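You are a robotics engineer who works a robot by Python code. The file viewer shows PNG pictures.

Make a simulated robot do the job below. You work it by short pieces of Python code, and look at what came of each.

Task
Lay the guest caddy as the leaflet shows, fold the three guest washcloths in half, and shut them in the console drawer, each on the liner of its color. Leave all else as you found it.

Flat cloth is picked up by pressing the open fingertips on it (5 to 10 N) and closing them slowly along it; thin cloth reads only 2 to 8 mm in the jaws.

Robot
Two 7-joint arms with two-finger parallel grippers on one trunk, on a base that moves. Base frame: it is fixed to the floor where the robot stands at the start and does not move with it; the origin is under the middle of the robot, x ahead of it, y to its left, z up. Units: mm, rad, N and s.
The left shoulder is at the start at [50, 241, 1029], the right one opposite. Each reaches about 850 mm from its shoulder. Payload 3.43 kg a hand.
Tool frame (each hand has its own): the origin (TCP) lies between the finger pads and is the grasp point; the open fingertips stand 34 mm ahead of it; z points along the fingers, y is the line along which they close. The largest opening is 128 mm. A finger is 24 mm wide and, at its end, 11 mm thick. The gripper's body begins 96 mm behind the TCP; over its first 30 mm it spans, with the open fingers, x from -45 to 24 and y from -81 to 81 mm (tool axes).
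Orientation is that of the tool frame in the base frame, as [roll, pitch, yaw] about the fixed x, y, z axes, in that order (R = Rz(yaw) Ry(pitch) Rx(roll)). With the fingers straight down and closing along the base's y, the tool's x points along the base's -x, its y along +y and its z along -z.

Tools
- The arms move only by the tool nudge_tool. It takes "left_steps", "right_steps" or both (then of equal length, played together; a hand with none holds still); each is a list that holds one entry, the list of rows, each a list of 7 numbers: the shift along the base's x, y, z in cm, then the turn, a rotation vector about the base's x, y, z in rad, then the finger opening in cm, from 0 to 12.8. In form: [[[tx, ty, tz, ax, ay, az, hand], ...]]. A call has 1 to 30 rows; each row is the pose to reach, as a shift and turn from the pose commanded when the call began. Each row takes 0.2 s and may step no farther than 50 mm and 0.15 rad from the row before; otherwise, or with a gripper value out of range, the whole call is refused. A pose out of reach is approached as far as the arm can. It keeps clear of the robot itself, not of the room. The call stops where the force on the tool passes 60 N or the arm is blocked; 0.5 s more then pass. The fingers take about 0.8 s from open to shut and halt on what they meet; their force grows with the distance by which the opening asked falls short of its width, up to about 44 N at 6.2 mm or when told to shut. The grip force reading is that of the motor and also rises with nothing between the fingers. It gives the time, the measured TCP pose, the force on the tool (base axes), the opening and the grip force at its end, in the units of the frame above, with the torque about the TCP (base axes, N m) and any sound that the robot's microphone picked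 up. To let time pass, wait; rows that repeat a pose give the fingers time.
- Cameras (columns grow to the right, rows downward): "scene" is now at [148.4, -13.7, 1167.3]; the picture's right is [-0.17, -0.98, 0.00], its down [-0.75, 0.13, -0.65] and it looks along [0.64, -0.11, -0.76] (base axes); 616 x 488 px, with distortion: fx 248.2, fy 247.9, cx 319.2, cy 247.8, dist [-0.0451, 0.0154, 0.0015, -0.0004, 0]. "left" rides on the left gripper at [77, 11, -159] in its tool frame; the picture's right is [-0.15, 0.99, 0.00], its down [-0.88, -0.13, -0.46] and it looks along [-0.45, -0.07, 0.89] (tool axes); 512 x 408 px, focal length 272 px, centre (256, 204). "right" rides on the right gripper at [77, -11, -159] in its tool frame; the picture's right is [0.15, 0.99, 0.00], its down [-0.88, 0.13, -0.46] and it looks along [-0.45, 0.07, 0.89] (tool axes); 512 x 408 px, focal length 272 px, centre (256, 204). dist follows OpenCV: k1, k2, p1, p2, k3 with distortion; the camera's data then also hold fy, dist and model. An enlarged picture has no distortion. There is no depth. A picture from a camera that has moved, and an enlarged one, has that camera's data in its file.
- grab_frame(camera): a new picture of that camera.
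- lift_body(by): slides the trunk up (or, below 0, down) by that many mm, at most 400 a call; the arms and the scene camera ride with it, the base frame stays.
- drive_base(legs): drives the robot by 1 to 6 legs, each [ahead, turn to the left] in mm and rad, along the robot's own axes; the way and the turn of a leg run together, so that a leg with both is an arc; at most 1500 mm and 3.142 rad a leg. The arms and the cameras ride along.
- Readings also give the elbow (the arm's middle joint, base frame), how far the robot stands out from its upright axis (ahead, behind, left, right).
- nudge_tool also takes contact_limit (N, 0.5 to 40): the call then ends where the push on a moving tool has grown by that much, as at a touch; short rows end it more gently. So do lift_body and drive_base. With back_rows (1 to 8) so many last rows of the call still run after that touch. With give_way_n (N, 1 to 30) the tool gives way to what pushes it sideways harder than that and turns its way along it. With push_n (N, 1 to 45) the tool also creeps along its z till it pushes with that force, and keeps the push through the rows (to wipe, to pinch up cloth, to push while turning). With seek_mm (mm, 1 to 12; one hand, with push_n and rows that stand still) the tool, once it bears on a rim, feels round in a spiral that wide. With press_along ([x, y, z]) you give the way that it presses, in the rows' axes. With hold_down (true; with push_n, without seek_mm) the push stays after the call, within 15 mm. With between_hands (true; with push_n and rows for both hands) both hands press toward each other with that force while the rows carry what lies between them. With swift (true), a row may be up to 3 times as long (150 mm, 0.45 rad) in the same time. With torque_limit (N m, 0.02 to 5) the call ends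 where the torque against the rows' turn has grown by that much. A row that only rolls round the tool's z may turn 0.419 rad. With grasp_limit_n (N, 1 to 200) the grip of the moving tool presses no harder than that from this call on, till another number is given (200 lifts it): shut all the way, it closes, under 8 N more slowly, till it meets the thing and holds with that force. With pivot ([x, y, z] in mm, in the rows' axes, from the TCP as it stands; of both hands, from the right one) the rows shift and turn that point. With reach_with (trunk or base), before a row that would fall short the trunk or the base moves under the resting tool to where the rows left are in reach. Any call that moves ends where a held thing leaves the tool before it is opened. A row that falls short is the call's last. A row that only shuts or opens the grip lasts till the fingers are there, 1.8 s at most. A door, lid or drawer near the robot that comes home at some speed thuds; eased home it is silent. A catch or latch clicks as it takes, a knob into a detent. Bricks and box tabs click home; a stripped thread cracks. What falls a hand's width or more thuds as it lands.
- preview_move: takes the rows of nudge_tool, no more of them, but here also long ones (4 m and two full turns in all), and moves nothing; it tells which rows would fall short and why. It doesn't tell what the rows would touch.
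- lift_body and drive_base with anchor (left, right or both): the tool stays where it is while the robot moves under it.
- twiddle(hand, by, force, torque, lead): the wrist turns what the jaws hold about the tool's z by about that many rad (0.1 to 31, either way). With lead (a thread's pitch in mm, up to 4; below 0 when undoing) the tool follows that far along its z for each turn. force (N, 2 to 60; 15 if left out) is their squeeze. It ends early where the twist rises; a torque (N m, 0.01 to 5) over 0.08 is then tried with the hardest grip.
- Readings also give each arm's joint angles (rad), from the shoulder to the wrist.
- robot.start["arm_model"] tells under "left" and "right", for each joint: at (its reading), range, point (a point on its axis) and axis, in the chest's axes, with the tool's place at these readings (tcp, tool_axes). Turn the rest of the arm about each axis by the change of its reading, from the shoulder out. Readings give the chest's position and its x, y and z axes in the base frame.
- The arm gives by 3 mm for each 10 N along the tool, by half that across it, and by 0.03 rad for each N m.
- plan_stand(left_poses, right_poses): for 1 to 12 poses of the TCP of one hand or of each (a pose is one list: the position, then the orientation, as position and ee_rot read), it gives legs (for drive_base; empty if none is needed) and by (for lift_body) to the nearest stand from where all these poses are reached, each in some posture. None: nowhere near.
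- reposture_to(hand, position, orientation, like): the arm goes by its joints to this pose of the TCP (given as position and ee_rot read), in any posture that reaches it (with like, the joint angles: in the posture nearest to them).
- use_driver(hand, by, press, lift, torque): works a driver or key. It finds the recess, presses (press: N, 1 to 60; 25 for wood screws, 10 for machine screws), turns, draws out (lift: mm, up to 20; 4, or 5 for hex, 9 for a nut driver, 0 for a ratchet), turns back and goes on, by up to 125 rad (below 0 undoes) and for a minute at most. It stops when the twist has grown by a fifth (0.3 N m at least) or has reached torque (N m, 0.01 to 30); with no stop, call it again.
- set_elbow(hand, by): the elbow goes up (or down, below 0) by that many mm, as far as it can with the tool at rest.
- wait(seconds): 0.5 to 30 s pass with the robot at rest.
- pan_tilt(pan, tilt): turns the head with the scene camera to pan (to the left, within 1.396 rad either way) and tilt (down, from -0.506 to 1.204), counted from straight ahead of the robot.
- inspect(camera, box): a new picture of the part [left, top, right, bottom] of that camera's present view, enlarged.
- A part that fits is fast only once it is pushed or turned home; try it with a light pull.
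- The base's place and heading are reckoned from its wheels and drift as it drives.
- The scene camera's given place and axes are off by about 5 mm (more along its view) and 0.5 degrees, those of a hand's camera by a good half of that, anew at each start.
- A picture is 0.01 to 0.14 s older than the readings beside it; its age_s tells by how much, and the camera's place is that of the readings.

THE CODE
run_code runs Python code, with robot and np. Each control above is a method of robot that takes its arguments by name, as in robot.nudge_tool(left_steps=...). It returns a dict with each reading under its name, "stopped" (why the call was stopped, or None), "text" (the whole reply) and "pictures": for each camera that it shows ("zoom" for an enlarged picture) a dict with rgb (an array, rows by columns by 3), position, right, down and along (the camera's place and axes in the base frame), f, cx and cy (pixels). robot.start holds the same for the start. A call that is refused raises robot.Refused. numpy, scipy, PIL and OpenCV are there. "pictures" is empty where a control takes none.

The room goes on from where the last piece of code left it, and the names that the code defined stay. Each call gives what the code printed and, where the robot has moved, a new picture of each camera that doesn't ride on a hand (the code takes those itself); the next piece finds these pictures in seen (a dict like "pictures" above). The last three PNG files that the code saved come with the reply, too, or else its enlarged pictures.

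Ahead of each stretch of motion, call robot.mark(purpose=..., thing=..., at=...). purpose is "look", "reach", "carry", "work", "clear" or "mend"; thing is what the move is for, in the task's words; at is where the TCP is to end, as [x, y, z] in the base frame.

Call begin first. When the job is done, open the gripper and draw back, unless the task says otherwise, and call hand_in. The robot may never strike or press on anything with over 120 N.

Request:
begin()

```text
The code runs in /workdir/runs/start0.
time: 0.0
left_position: [464.2, 129.3, 955.8]
left_ee_rot: [-3.141, 0.0, -3.14]
left_ft_force: [0.1, 0.3, -0.2]
left_ft_torque: [-0.02, 0.0, -0.01]
left_finger_gap: 128.2
left_gripper_force: 0.0
left_joint angles: [1.662, 0.473, -1.171, 1.571, 1.66, -2.011, 1.134]
left_elbow: [329.8, 365.0, 1060.5]
right_position: [447.5, -241.8, 937.6]
right_ee_rot: [3.14, 0.001, -3.141]
right_ft_force: [-0.5, 0.0, 0.6]
right_ft_torque: [0.0, -0.01, 0.0]
right_finger_gap: 127.9
right_gripper_force: 0.1
right_joint angles: [1.604, 0.81, -1.143, 1.745, -1.461, 2.011, -2.176]
right_elbow: [276.8, -450.6, 1046.3]
trunk travel left (down, up): [-200.0, 201.0]
robot x, y, heading: [-0.3, 2.3, 0.003]
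stands out: [510.0, 280.0, 437.0, 525.0]
chest position: [-0.2, 0.7, 1029.1]
chest axes: [[1.0, 0.0, 0.0], [0.0, 1.0, 0.0], [0.0, 0.0, 1.0]]
head pan, tilt: [-0.173, 0.867]
at 0 s; pictures: scene
```

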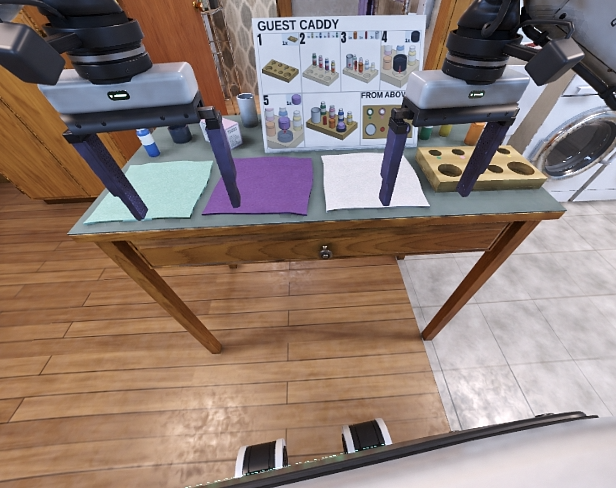

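```python
from PIL import Image
import cv2, json
print({k:(v if k not in('pictures','text') else '') for k,v in robot.start.items()})
def save(p,name,scale=1):
    im=Image.fromarray(p['rgb'])
    if scale!=1: im=im.resize((int(im.width*scale),int(im.height*scale)),Image.LANCZOS)
    im.save(name)
r=robot.inspect(camera='scene',box=[245,5,435,160]); z0=r['pictures']['zoom']; save(z0,'a.png'); print(z0['rgb'].shape,{k:v for k,v in z0.items() if k!='rgb'})
l0=robot.grab_frame(camera='left')['pictures']['left']; save(l0,'b.png',2)
r0=robot.grab_frame(camera='right')['pictures']['right']; save(r0,'c.png',2)
```

```text
{'stopped': None, 'text': '', 'time': 0.0, 'left_position': [464.2, 129.3, 955.8], 'left_ee_rot': [-3.141, 0.0, -3.14], 'left_ft_force': [0.1, 0.3, -0.2], 'left_ft_torque': [-0.02, 0.0, -0.01], 'left_finger_gap': 128.2, 'left_gripper_force': 0.0, 'left_joint angles': [1.662, 0.473, -1.171, 1.571, 1.66, -2.011, 1.134], 'left_elbow': [329.8, 365.0, 1060.5], 'right_position': [447.5, -241.8, 937.6], 'right_ee_rot': [3.14, 0.001, -3.141], 'right_ft_force': [-0.5, 0.0, 0.6], 'right_ft_torque': [0.0, -0.01, 0.0], 'right_finger_gap': 127.9, 'right_gripper_force': 0.1, 'right_joint angles': [1.604, 0.81, -1.143, 1.745, -1.461, 2.011, -2.176], 'right_elbow': [276.8, -450.6, 1046.3], 'trunk travel left (down, up)': [-200.0, 201.0], 'robot x, y, heading': [-0.3, 2.3, 0.003], 'stands out': [510.0, 280.0, 437.0, 525.0], 'chest position': [-0.2, 0.7, 1029.1], 'chest axes': [[1.0, 0.0, 0.0], [0.0, 1.0, 0.0], [0.0, 0.0, 1.0]], 'head pan, tilt': [-0.173, 0.867], 'pictures': '', 'arm_model': {'left': {'at': [1.6612, 0.47368, -1.17129, 1.57062, 1.66033, -2.0101, 1.13481], 'range': [[-1.15192, 2.96706], [-0.40143, 2.56563], [-2.56563, 2.56563], [0.03491, 2.51327], [-2.86234, 2.86234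], [-2.00713, 2.00713], [-3.00197, 3.00197]], 'point': [[50.0, 176.8, 0.0], [50.0, 241.2, 0.0], [132.4, 283.6, 7.5], [332.4, 366.2, 33.4], [386.9, 296.6, 75.9], [465.2, 129.4, 162.7], [465.2, 129.3, 107.7]], 'axis': [[0.0, -1.0, 0.0], [-0.0904, 0.0, 0.9959], [-0.8863, -0.4561, -0.0804], [0.26, -0.3462, -0.9014], [-0.3835, 0.8197, -0.4254], [-0.9059, -0.4235, 0.0006], [0.0005, 0.0004, 1.0]], 'slides': [False, False, False, False, False, False, False], 'tcp': [465.1, 129.3, -73.3], 'tool_axes': [[-1.0, -0.0013, 0.0005], [-0.0013, 1.0, -0.0004], [-0.0005, -0.0004, -1.0]]}, 'right': {'at': [1.60378, 0.81018, -1.14354, 1.74603, -1.46171, 2.00992, -2.17608], 'range': [[-1.15192, 2.96706], [-0.40143, 2.56563], [-2.56563, 2.56563], [0.03491, 2.51327], [-2.86234, 2.86234], [-2.00713, 2.00713], [-3.00197, 3.00197]], 'point': [[50.0, -176.7, 0.0], [50.0, -241.1, 0.0], [114.1, -308.5, 2.1], [276.5, -453.2, 15.8], [341.8, -393.8, 58.6], [446.9, -242.1, 145.3], [446.9, -242.0, 90.3]], 'axis': [[0.0, -1.0, 0.0], [0.033, 0.0, -0.9995], [0.6889, -0.7245, 0.0227], [-0.3301, -0.2857, 0.8997], [0.5153, 0.744, 0.4253], [-0.8221, 0.5693, 0.0001], [0.0, 0.0002, -1.0]], 'slides': [False, False, False, False, False, False, False], 'tcp': [446.9, -242.0, -90.7], 'tool_axes': [[-1.0, 0.0003, 0.0], [0.0003, 1.0, 0.0002], [0.0, 0.0002, -1.0]]}}}
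(488, 616, 3) {'position': array([ 148.4,  -13.7, 1167.3]), 'right': array([-0.1725, -0.985 ,  0.    ]), 'down': array([-0.7513,  0.1316, -0.6467]), 'along': array([ 0.637 , -0.1116, -0.7628]), 'f': 737.7, 'cx': 243.3, 'cy': 750.7, 'age_s': 0.019}
at 0 s; pictures: a.png, b.png, c.png
```

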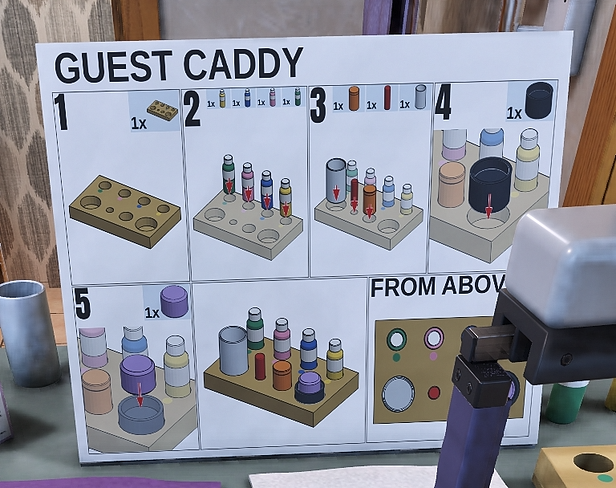

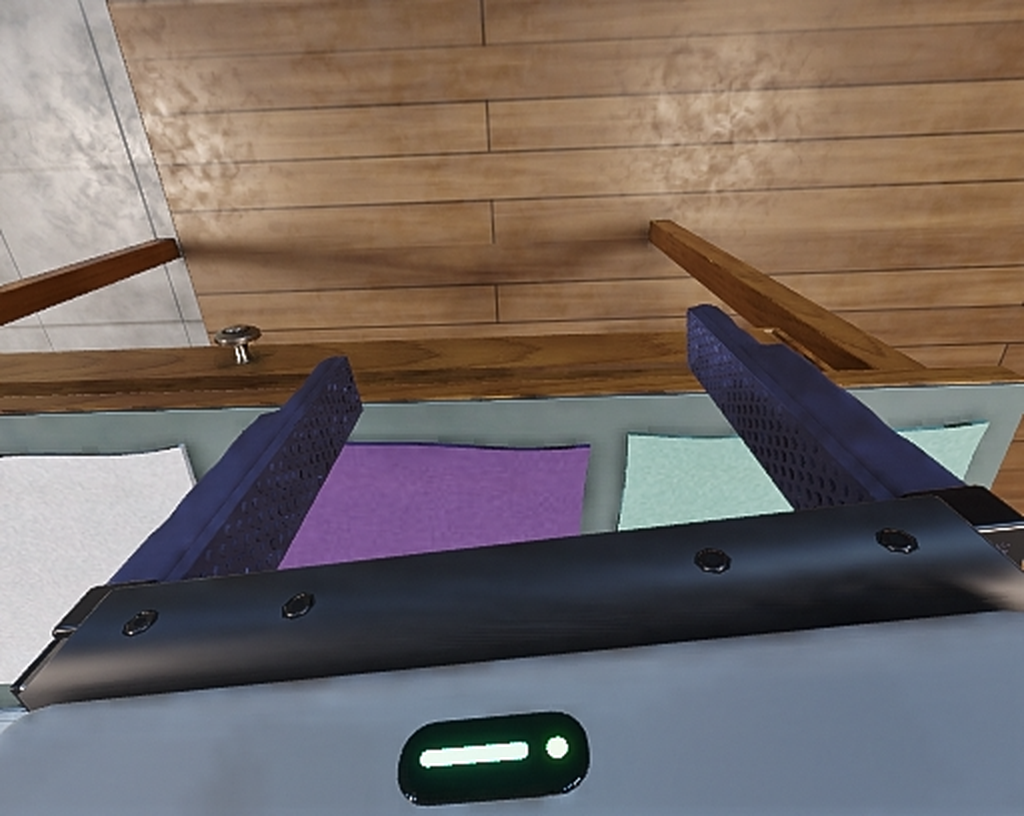

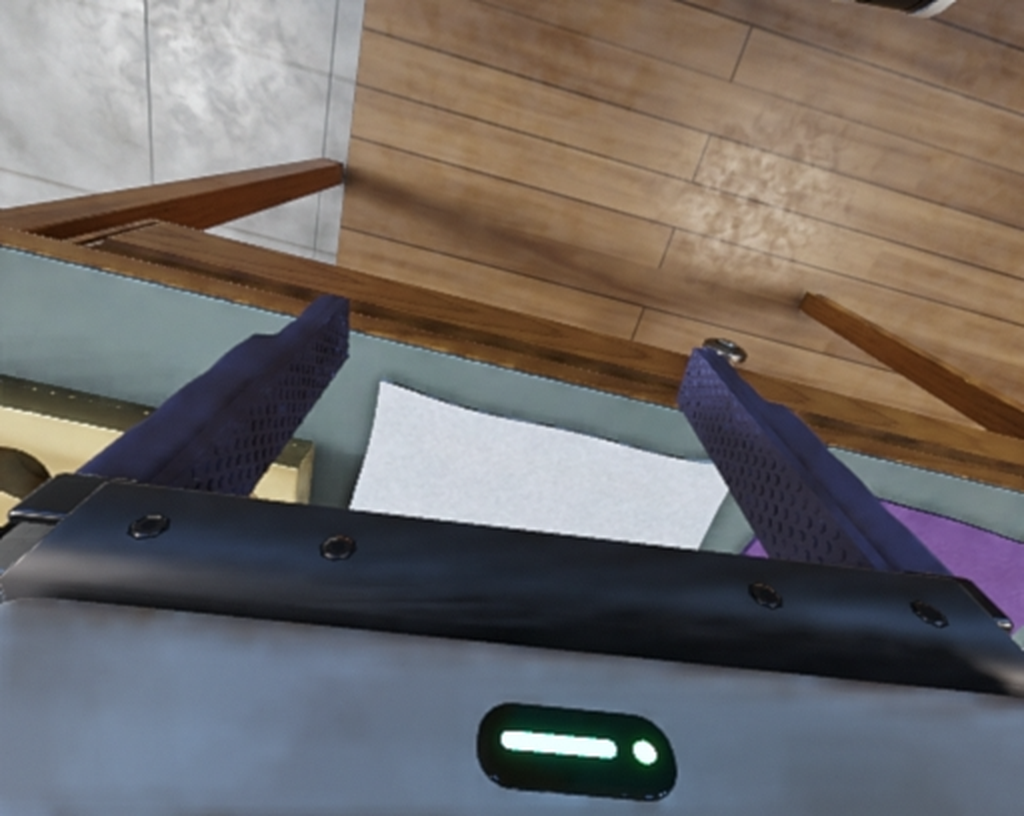

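```python
def zoom(box,name,cam='scene',scale=1.5):
    p=robot.inspect(camera=cam,box=box)['pictures']['zoom']; save(p,name,scale); return p
zoom([295,25,385,95],'a.png',scale=2)
zoom([300,88,400,155],'b.png',scale=2)
zoom([110,75,280,200],'c.png',scale=2)
```

```text
at 0 s; pictures: a.png, b.png, c.png
```

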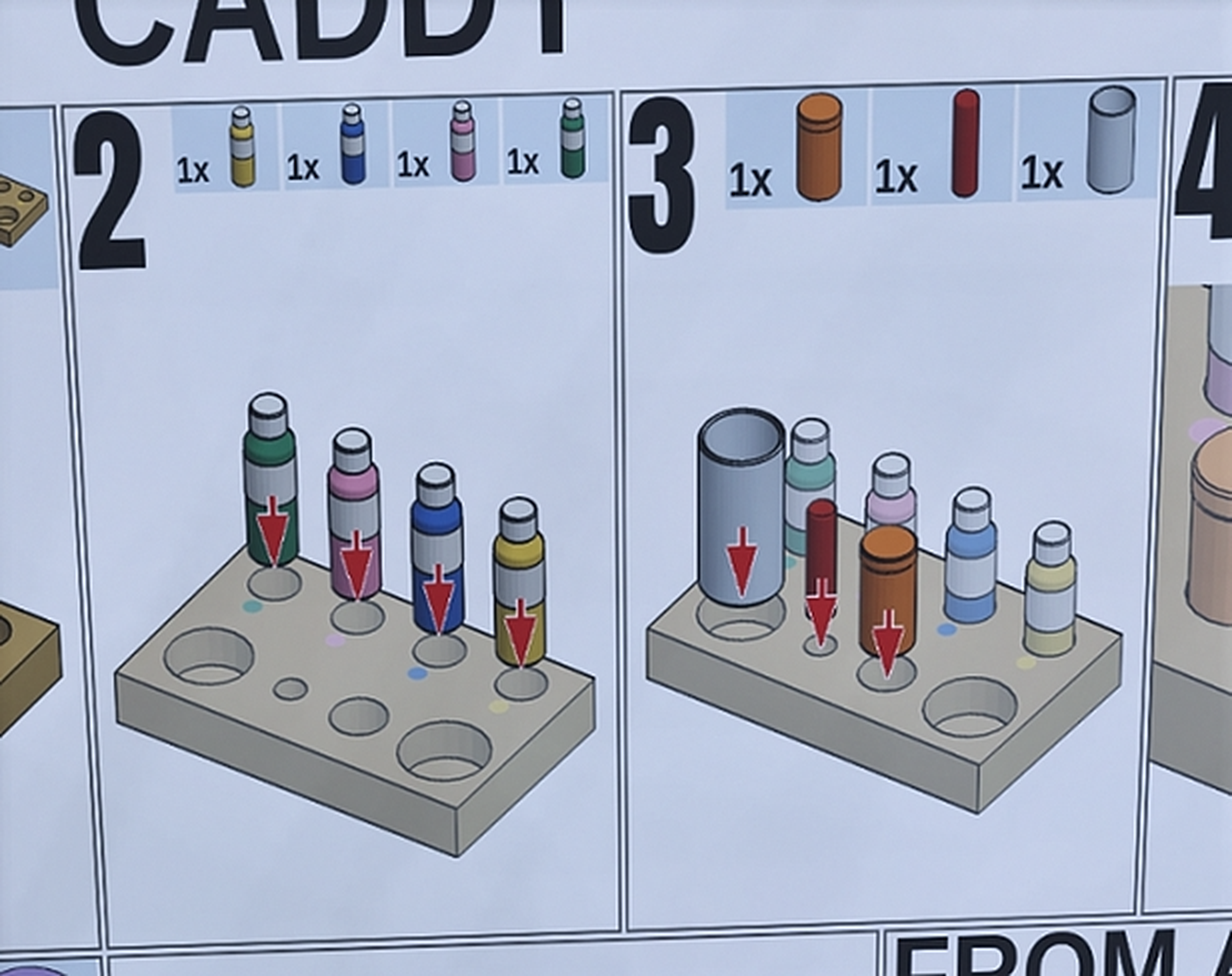

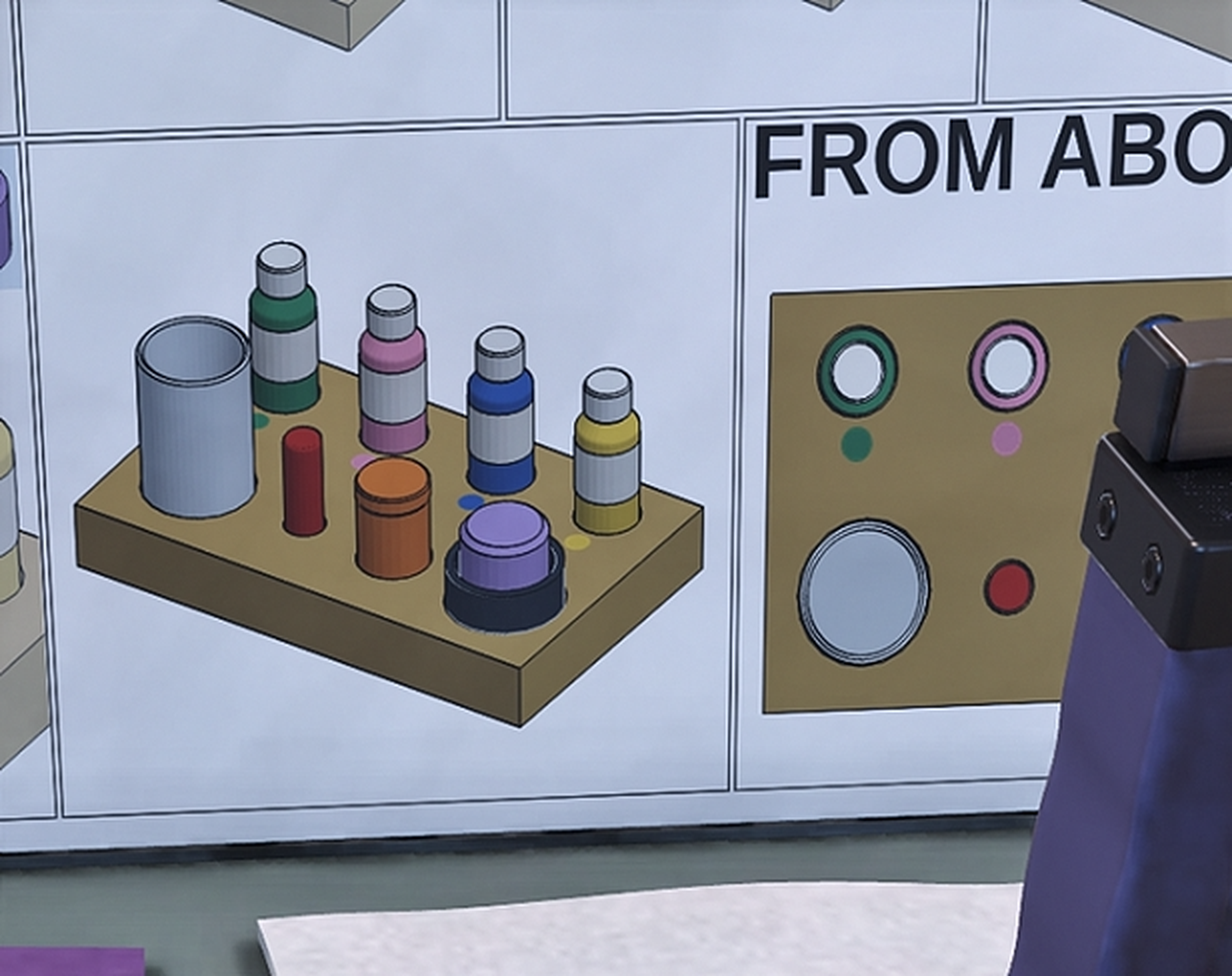

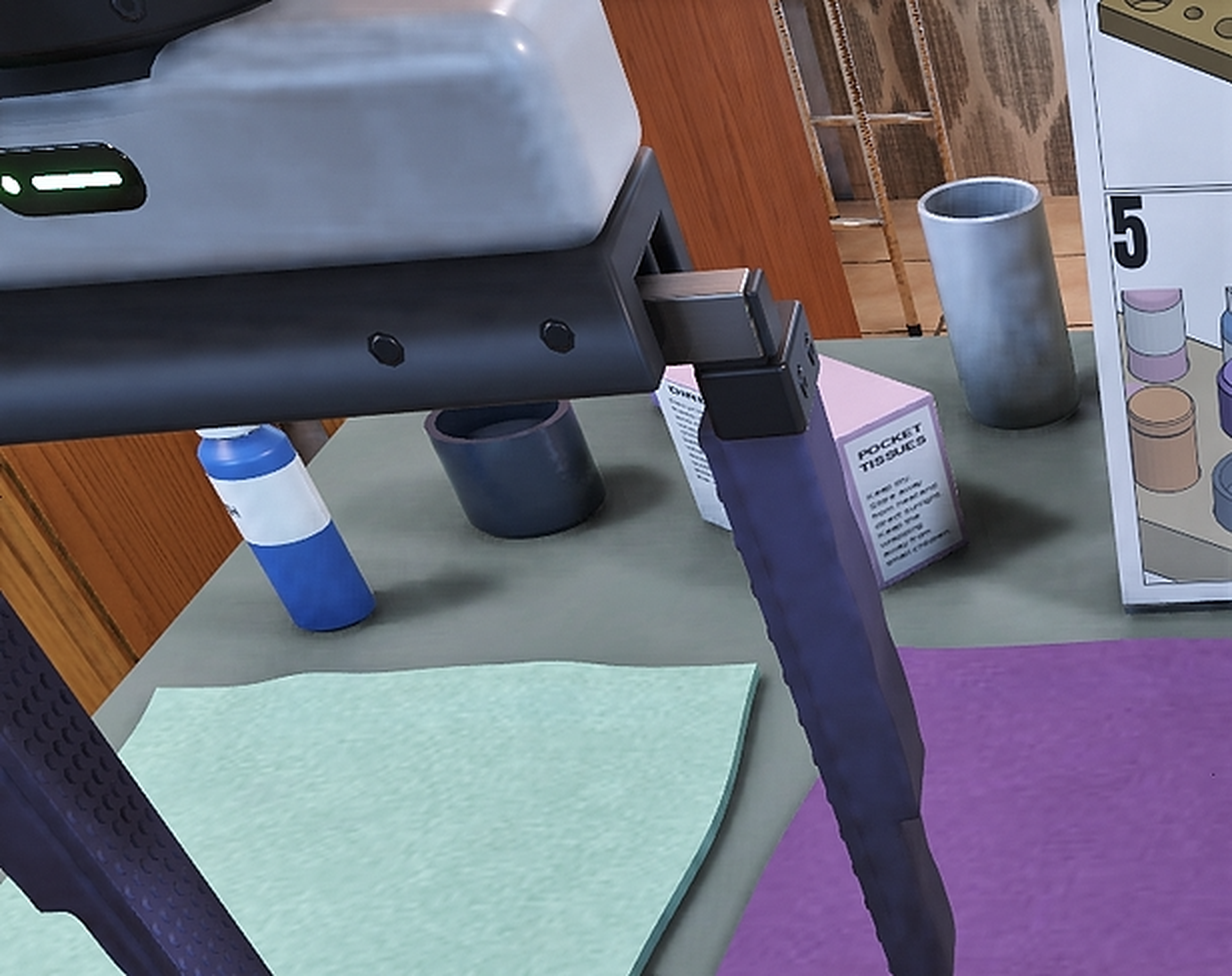

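```python
zoom([400,90,570,225],'a.png',scale=2)
zoom([252,28,322,92],'b.png',scale=2)
zoom([0,0,616,488],'c.png',scale=2)
```

```text
at 0 s; pictures: a.png, b.png, c.png
```

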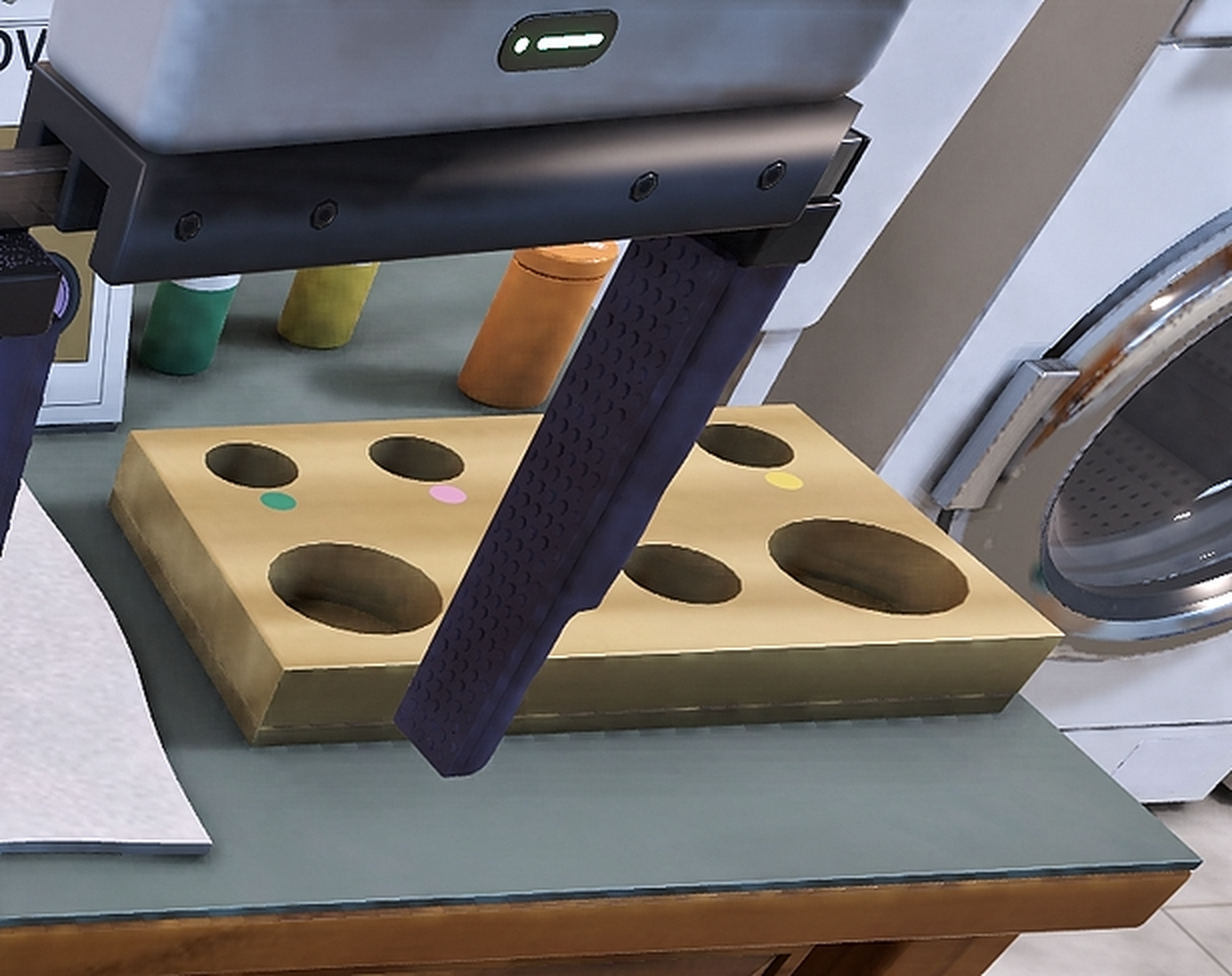

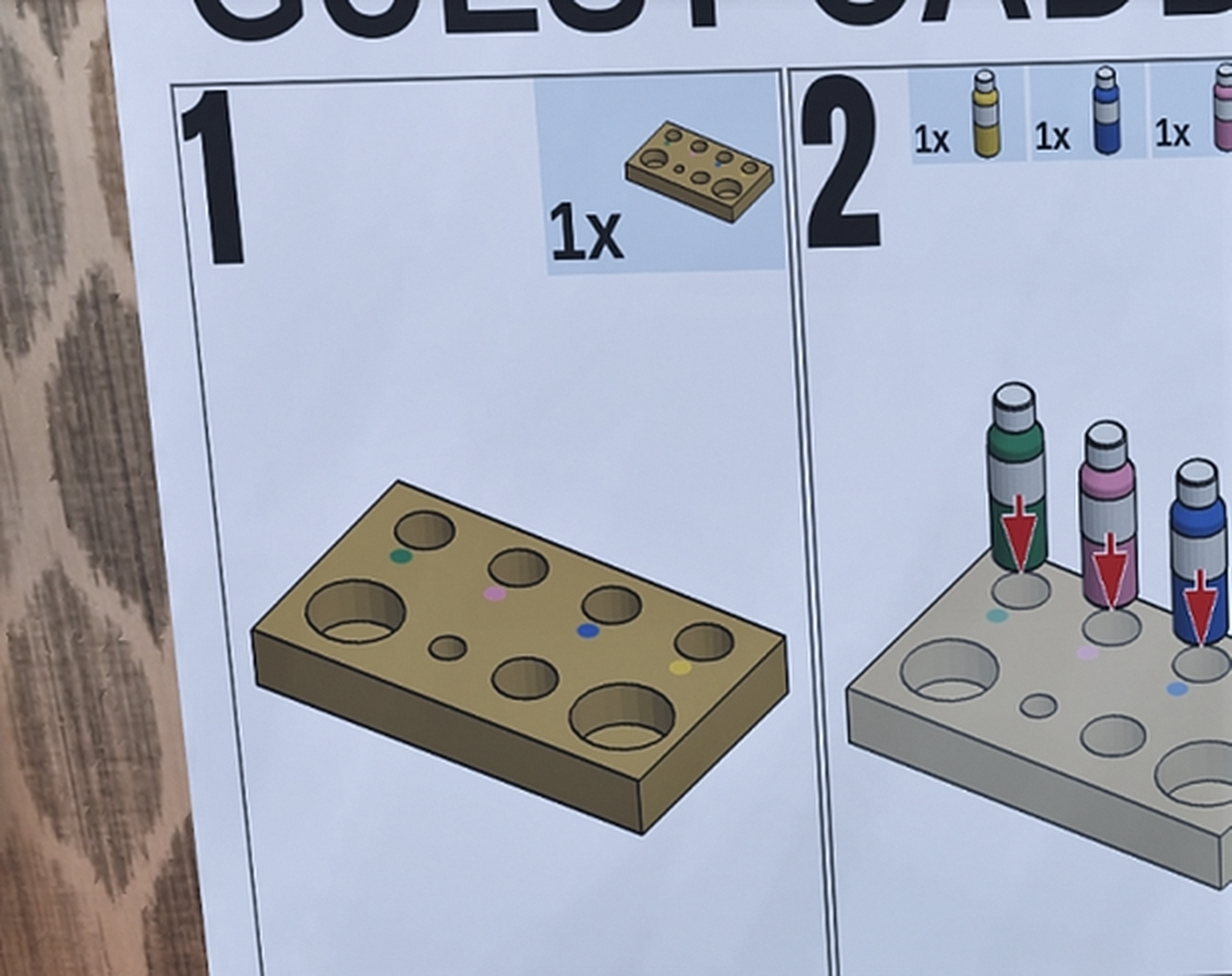

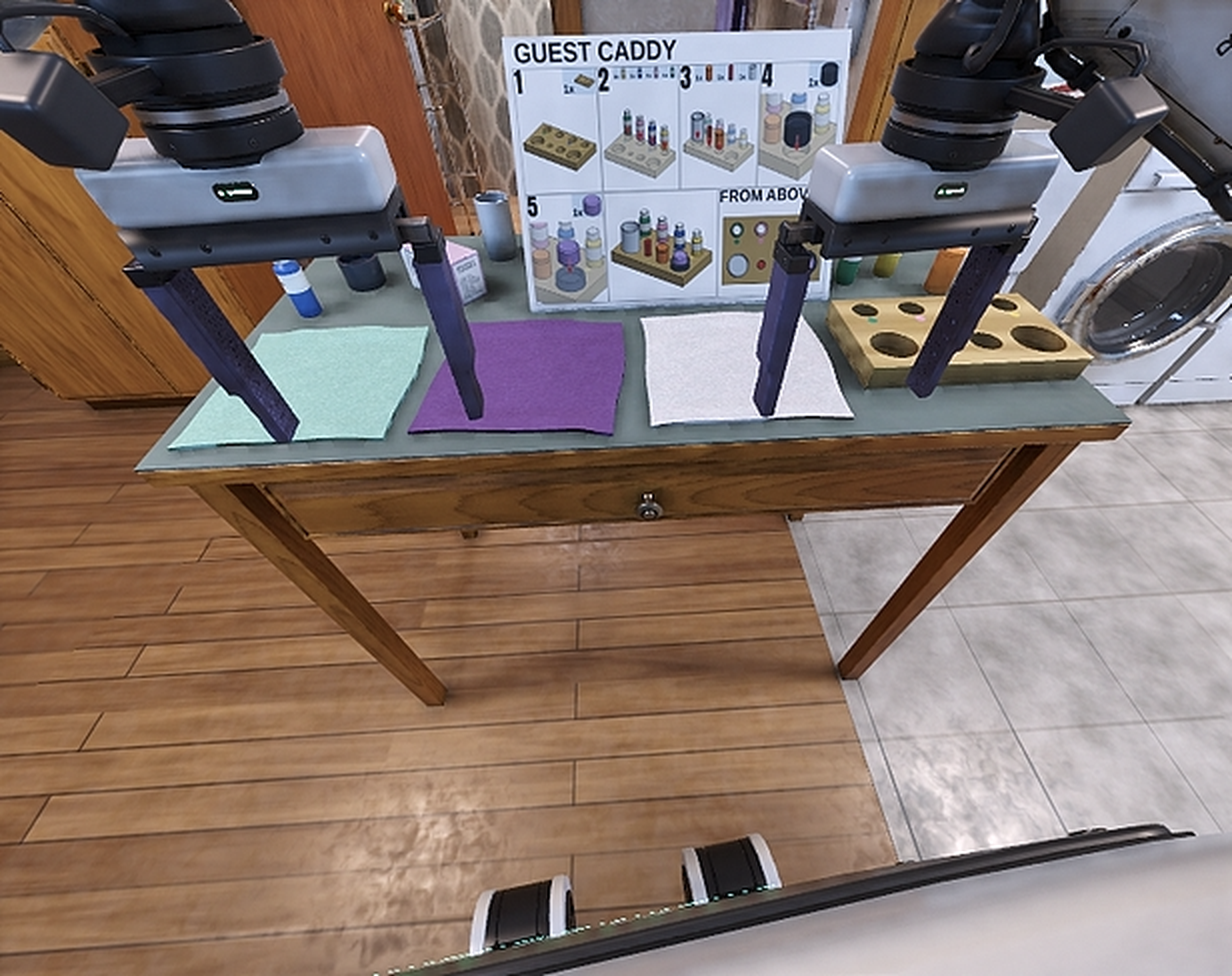

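```python
from scipy.spatial.transform import Rotation as Rot
s0=robot.start['pictures']['scene']
print({k:v for k,v in s0.items() if k!='rgb'})
print({k:v for k,v in l0.items() if k!='rgb'})
def camR(p):
    R=np.array([p['right'],p['down'],p['along']],float).T
    u,s,vt=np.linalg.svd(R); return u@vt
def ray(p,u,v):
    fx=p['f']; fy=p.get('fy',fx)
    if p.get('dist') is not None:
        K=np.array([[fx,0,p['cx']],[0,fy,p['cy']],[0,0,1.]])
        x,y=cv2.undistortPointsIter(np.array([[[u,v]]],float),K,np.array(p['dist'],float),None,None,(3,100,1e-10))[0,0]
    else: x,y=(u-p['cx'])/fx,(v-p['cy'])/fy
    d=camR(p)@np.array([x,y,1.]); return np.array(p['position'],float),d/np.linalg.norm(d)
def onz(p,u,v,z):
    o,d=ray(p,u,v); return o+d*(z-o[2])/d[2]
def proj(p,X):
    X=np.atleast_2d(np.array(X,float)); c=(X-np.array(p['position']))@camR(p)
    fx=p['f']; fy=p.get('fy',fx)
    K=np.array([[fx,0,p['cx']],[0,fy,p['cy']],[0,0,1.]])
    dist=np.array(p['dist'],float) if p.get('dist') is not None else np.zeros(5)
    return cv2.projectPoints(c,np.zeros(3),np.zeros(3),K,dist)[0][:,0]
def tri(*obs):
    A=np.zeros((3,3));b=np.zeros(3);rs=[]
    for p,u,v in obs:
        o,d=ray(p,u,v);M=np.eye(3)-np.outer(d,d);A+=M;b+=M@o;rs.append((o,M))
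    X=np.linalg.solve(A,b); return X.round(1),[round(float(np.linalg.norm(M@(X-o))),1) for o,M in rs]
np.set_printoptions(suppress=True,precision=3,linewidth=160)
zf=robot.inspect(camera='scene',box=[0,0,616,488])['pictures']['zoom']
print({k:v for k,v in zf.items() if k!='rgb'})
# cloth corners
print('purple near-left',tri((zf,408/2,431/2),(l0,590/2,446/2)))
print('mint near-right',tri((zf,385/2,437/2),(l0,627/2,433/2)))
print('mint near-left',tri((zf,168/2,448/2),(l0,990/2,423/2)))
print('white near-left',tri((zf,652/2,424/2),(l0,183/2,446/2)))
print('white near-right',tri((zf,854/2,417/2),(r0,381/2,381/2)))
print('knob',tri((zf,650/2,510/2),(l0,238/2,333/2),(r0,724/2,349/2)))
```

```text
{'position': array([ 148.4,  -13.7, 1167.3]), 'right': array([-0.1725, -0.985 ,  0.    ]), 'down': array([-0.7513,  0.1316, -0.6467]), 'along': array([ 0.637 , -0.1116, -0.7628]), 'f': 248.2, 'cx': 319.2, 'cy': 247.8, 'fy': 247.9, 'dist': array([-0.0451,  0.0154,  0.0015, -0.0004,  0.    ]), 'model': 'radial', 'age_s': 0.019}
{'position': array([ 388.1,  141.3, 1114.6]), 'right': array([ 1.448e-01,  9.894e-01, -4.000e-04]), 'down': array([ 0.8802, -0.1287,  0.4567]), 'along': array([ 0.4519, -0.0666, -0.8896]), 'f': 271.9, 'cx': 256.0, 'cy': 204.0, 'age_s': 0.043}
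{'position': array([ 148.4,  -13.7, 1167.3]), 'right': array([-0.172, -0.985,  0.   ]), 'down': array([-0.751,  0.132, -0.647]), 'along': array([ 0.637, -0.112, -0.763]), 'f': 240.1, 'cx': 318.4, 'cy': 248.8, 'age_s': 0.019}
purple near-left (array([573.4, 163.1, 818.8]), [1.5, 1.5])
mint near-right (array([567.5, 186.3, 818.8]), [2.0, 2.0])
mint near-left (array([592.7, 409.6, 817.4]), [2.1, 2.1])
white near-left (array([539.3, -97.4, 816. ]), [3.6, 3.6])
white near-right (array([ 498.2, -307.5,  834.8]), [1.6, 1.6])
knob (array([491.4, -84.6, 728.7]), [5.2, 3.9, 2.7])
at 0 s; pictures: 011_zoom.png
```

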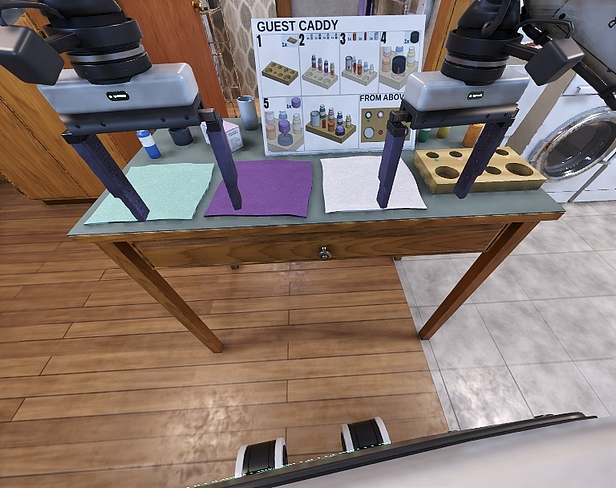

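```python
H=816
for n,(u,v) in dict(TL=(135,470),TR=(1131,422),backL=(316,258),legL=(435,705),legR=(848,680)).items():
    print(n,onz(zf,u/2,v/2,0 if 'leg' in n else H))
for n,(u,v) in dict(m1=(168,448),m2=(385,437),m3=(429,327),m4=(258,333),p1=(408,431),p2=(613,433),p3=(624,323),p4=(462,323),w1=(652,424),w2=(854,417),w3=(800,311),w4=(641,317),
   blue=(309,310),dish=(366,282),tumb=(500,253),leafL=(530,310),leafR=(828,299),green=(845,279),yellow=(884,272),orange=(937,288),cadNL=(866,387),cadNR=(1080,376),cadFL=(828,326)).items():
    print(n,onz(zf,u/2,v/2,H))
```

```text
TL [564.996 426.965 816.   ]
TR [ 455.468 -622.83   816.   ]
backL [1048.124  370.1    816.   ]
legL [579.665 388.666   0.   ]
legR [ 467.58  -586.491    0.   ]
m1 [594.121 408.513 816.   ]
m2 [572.484 186.575 816.   ]
m3 [793.362 162.884 816.   ]
m4 [817.52  389.043 816.   ]
p1 [578.162 163.497 816.   ]
p2 [536.535 -55.528 816.   ]
p3 [ 757.471 -102.365  816.   ]
p4 [796.22  118.887 816.   ]
w1 [543.661 -99.945 816.   ]
w2 [ 516.269 -324.718  816.   ]
w3 [ 746.182 -355.395  816.   ]
w4 [ 769.161 -128.434  816.   ]
blue [870.313 337.114 816.   ]
dish [945.286 272.465 816.   ]
tumb [1014.862   68.991  816.   ]
leafL [815.637  24.926 816.   ]
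leafR [ 771.869 -409.614  816.   ]
green [ 826.613 -462.648  816.   ]
yellow [ 838.203 -534.575  816.   ]
orange [ 775.044 -587.498  816.   ]
cadNL [ 564.879 -363.983  816.   ]
cadNR [ 540.182 -631.865  816.   ]
cadFL [ 701.315 -377.647  816.   ]
at 0 s; pictures: none, as the robot has not moved
```

```python
ST={}
def upd(r):
    for k,v in r.items():
        if k not in('pictures','text'): ST[k]=v
    return r
upd(robot.start)
def show(r,hands=('left','right')):
    print('t',r.get('time'),'stopped:',r.get('stopped'))
    for h in hands:
        if h+'_position' in r: print(' ',h,r[h+'_position'],r[h+'_ee_rot'],'F',r[h+'_ft_force'],'gap',r[h+'_finger_gap'],'gf',r[h+'_gripper_force'])
robot.mark(purpose='look',thing='caddy items on the console',at=[447.5,-241.8,1117.6])
r=upd(robot.lift_body(by=180)); print(r['text'])
s1=robot.grab_frame(camera='scene')['pictures']['scene']
zL=zoom([110,110,300,260],'a.png',scale=2)
zR=zoom([380,100,560,243],'b.png',scale=2)
```

```text
time: 2.8
left_position: [465.4, 128.6, 1135.1]
left_ee_rot: [-3.141, -0.002, -3.14]
left_ft_force: [0.0, 0.5, -0.1]
left_ft_torque: [0.02, 0.01, 0.02]
left_finger_gap: 128.2
left_gripper_force: 0.0
left_joint angles: [1.665, 0.475, -1.176, 1.569, 1.663, -2.009, 1.134]
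left_elbow: [330.1, 366.5, 1242.4]
right_position: [447.3, -241.5, 1115.8]
right_ee_rot: [3.14, 0.001, -3.141]
right_ft_force: [0.2, -0.2, -0.2]
right_ft_torque: [0.02, -0.02, 0.02]
right_finger_gap: 127.9
right_gripper_force: 0.0
right_joint angles: [1.606, 0.812, -1.147, 1.745, -1.461, 2.009, -2.176]
right_elbow: [274.5, -453.5, 1224.0]
trunk travel left (down, up): [-380.0, 21.0]
robot x, y, heading: [-0.3, 2.3, 0.003]
stands out: [511.0, 280.0, 437.0, 525.0]
chest position: [0.2, -0.9, 1207.6]
chest axes: [[1.0, 0.0, -0.0001], [0.0, 1.0, 0.0], [0.0001, 0.0, 1.0]]
head pan, tilt: [-0.173, 0.867]
at 3 s; pictures: scene, a.png, b.png
```

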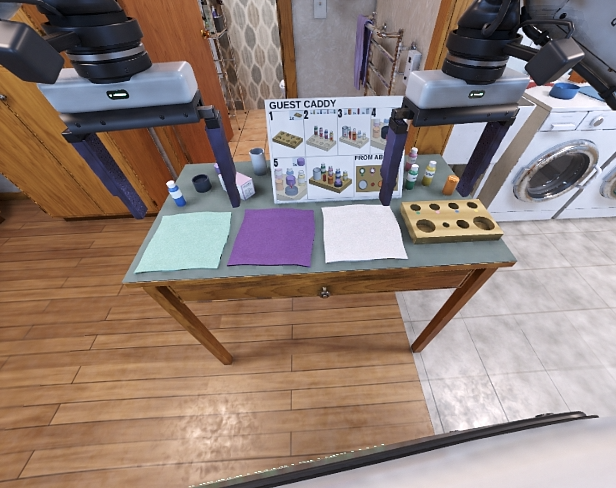

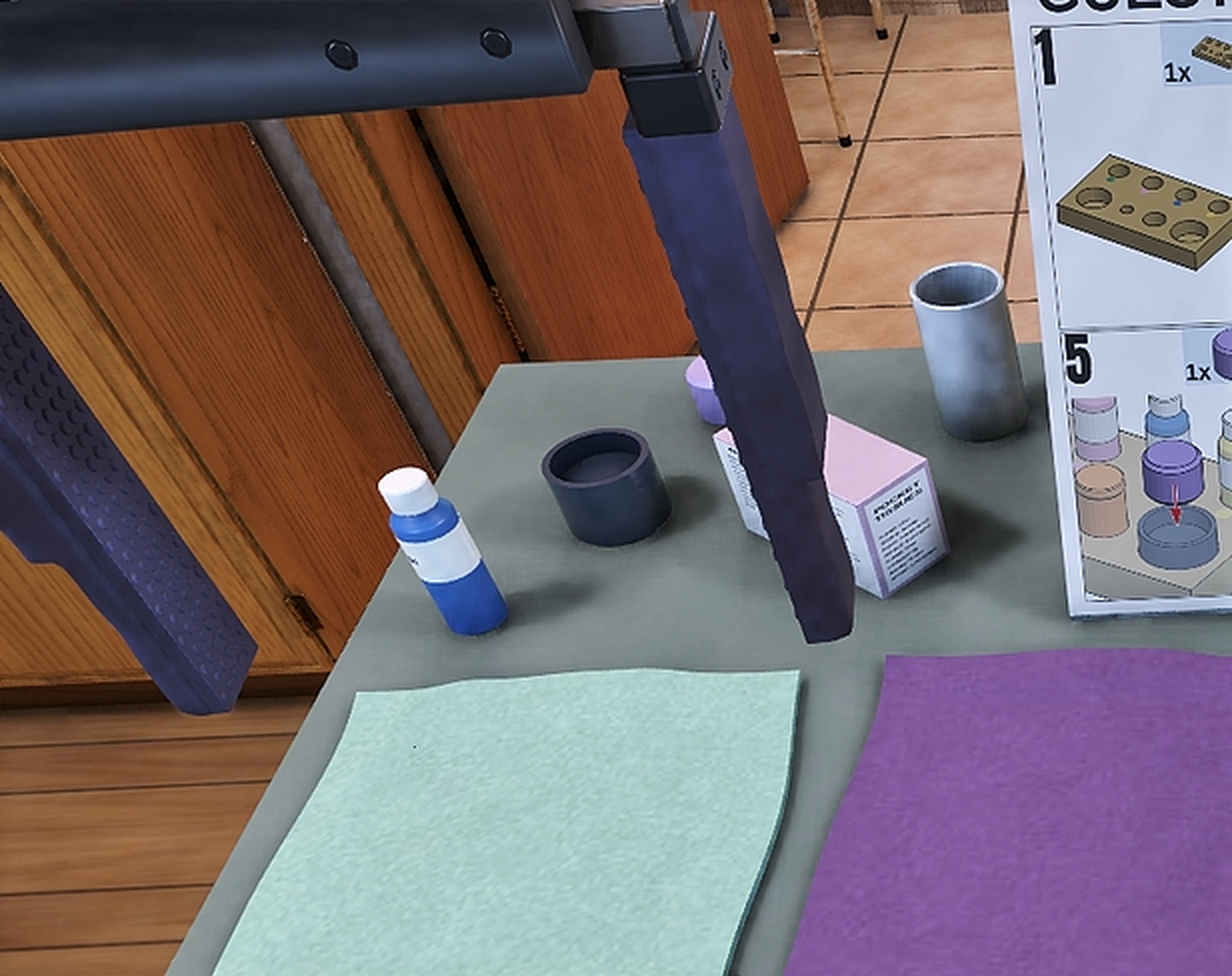

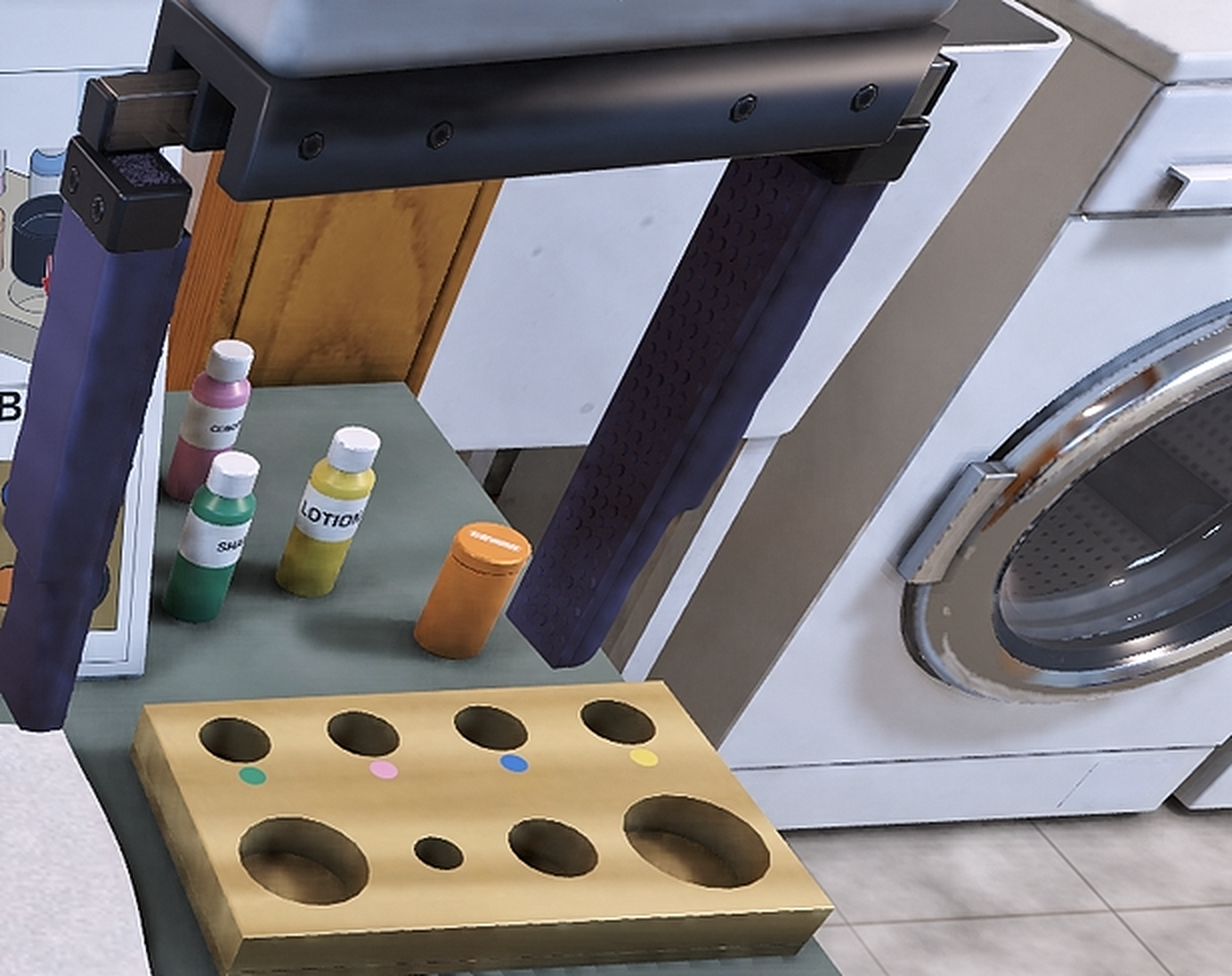

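```python
zL2=zoom([185,135,285,215],'a.png',scale=2)
zC=zoom([395,160,515,255],'b.png',scale=2)
zR2=zoom([385,135,465,200],'c.png',scale=2)
print(s1['position'])
print('TL',tri((zf,135/2,470/2),(s1,122,282)))
print('TR',tri((zf,1131/2,422/2),(s1,517,262)))
for n,(u,v) in dict(backL=(500,365),blue=(478,612),dish=(618,512),tumb=(987,415),soap=(722,410),box1=(882,599),box2=(950,555),box3=(752,532),leafL=(1070,618)).items(): print(n,onz(zL,u/2,v/2,H))
for n,(u,v) in dict(backR=(403,382),green=(194,602),yellow=(305,579),pink=(190,487),orange=(450,636),leafR=(144,679)).items(): print(n,onz(zR,u/2,v/2,H))
```

```text
[ 148.6  -13.7 1346.1]
TL (array([564.6, 425.4, 816.8]), [0.8, 0.8])
TR (array([ 441.4, -598.1,  830.7]), [1.4, 1.4])
backL [1115.986  361.849  816.   ]
blue [865.445 330.638 816.   ]
dish [943.788 268.909 816.   ]
tumb [1006.454   60.972  816.   ]
soap [1039.758  219.771  816.   ]
box1 [839.521 120.174 816.   ]
box2 [871.627  84.123 816.   ]
box3 [911.665 192.844 816.   ]
leafL [806.445  22.195 816.   ]
backR [1015.806 -683.455  816.   ]
green [ 818.89 -457.94  816.  ]
yellow [ 828.248 -526.902  816.   ]
pink [ 925.566 -501.23   816.   ]
orange [ 767.014 -579.919  816.   ]
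leafR [ 760.824 -405.61   816.   ]
at 3 s; pictures: a.png, b.png, c.png
```

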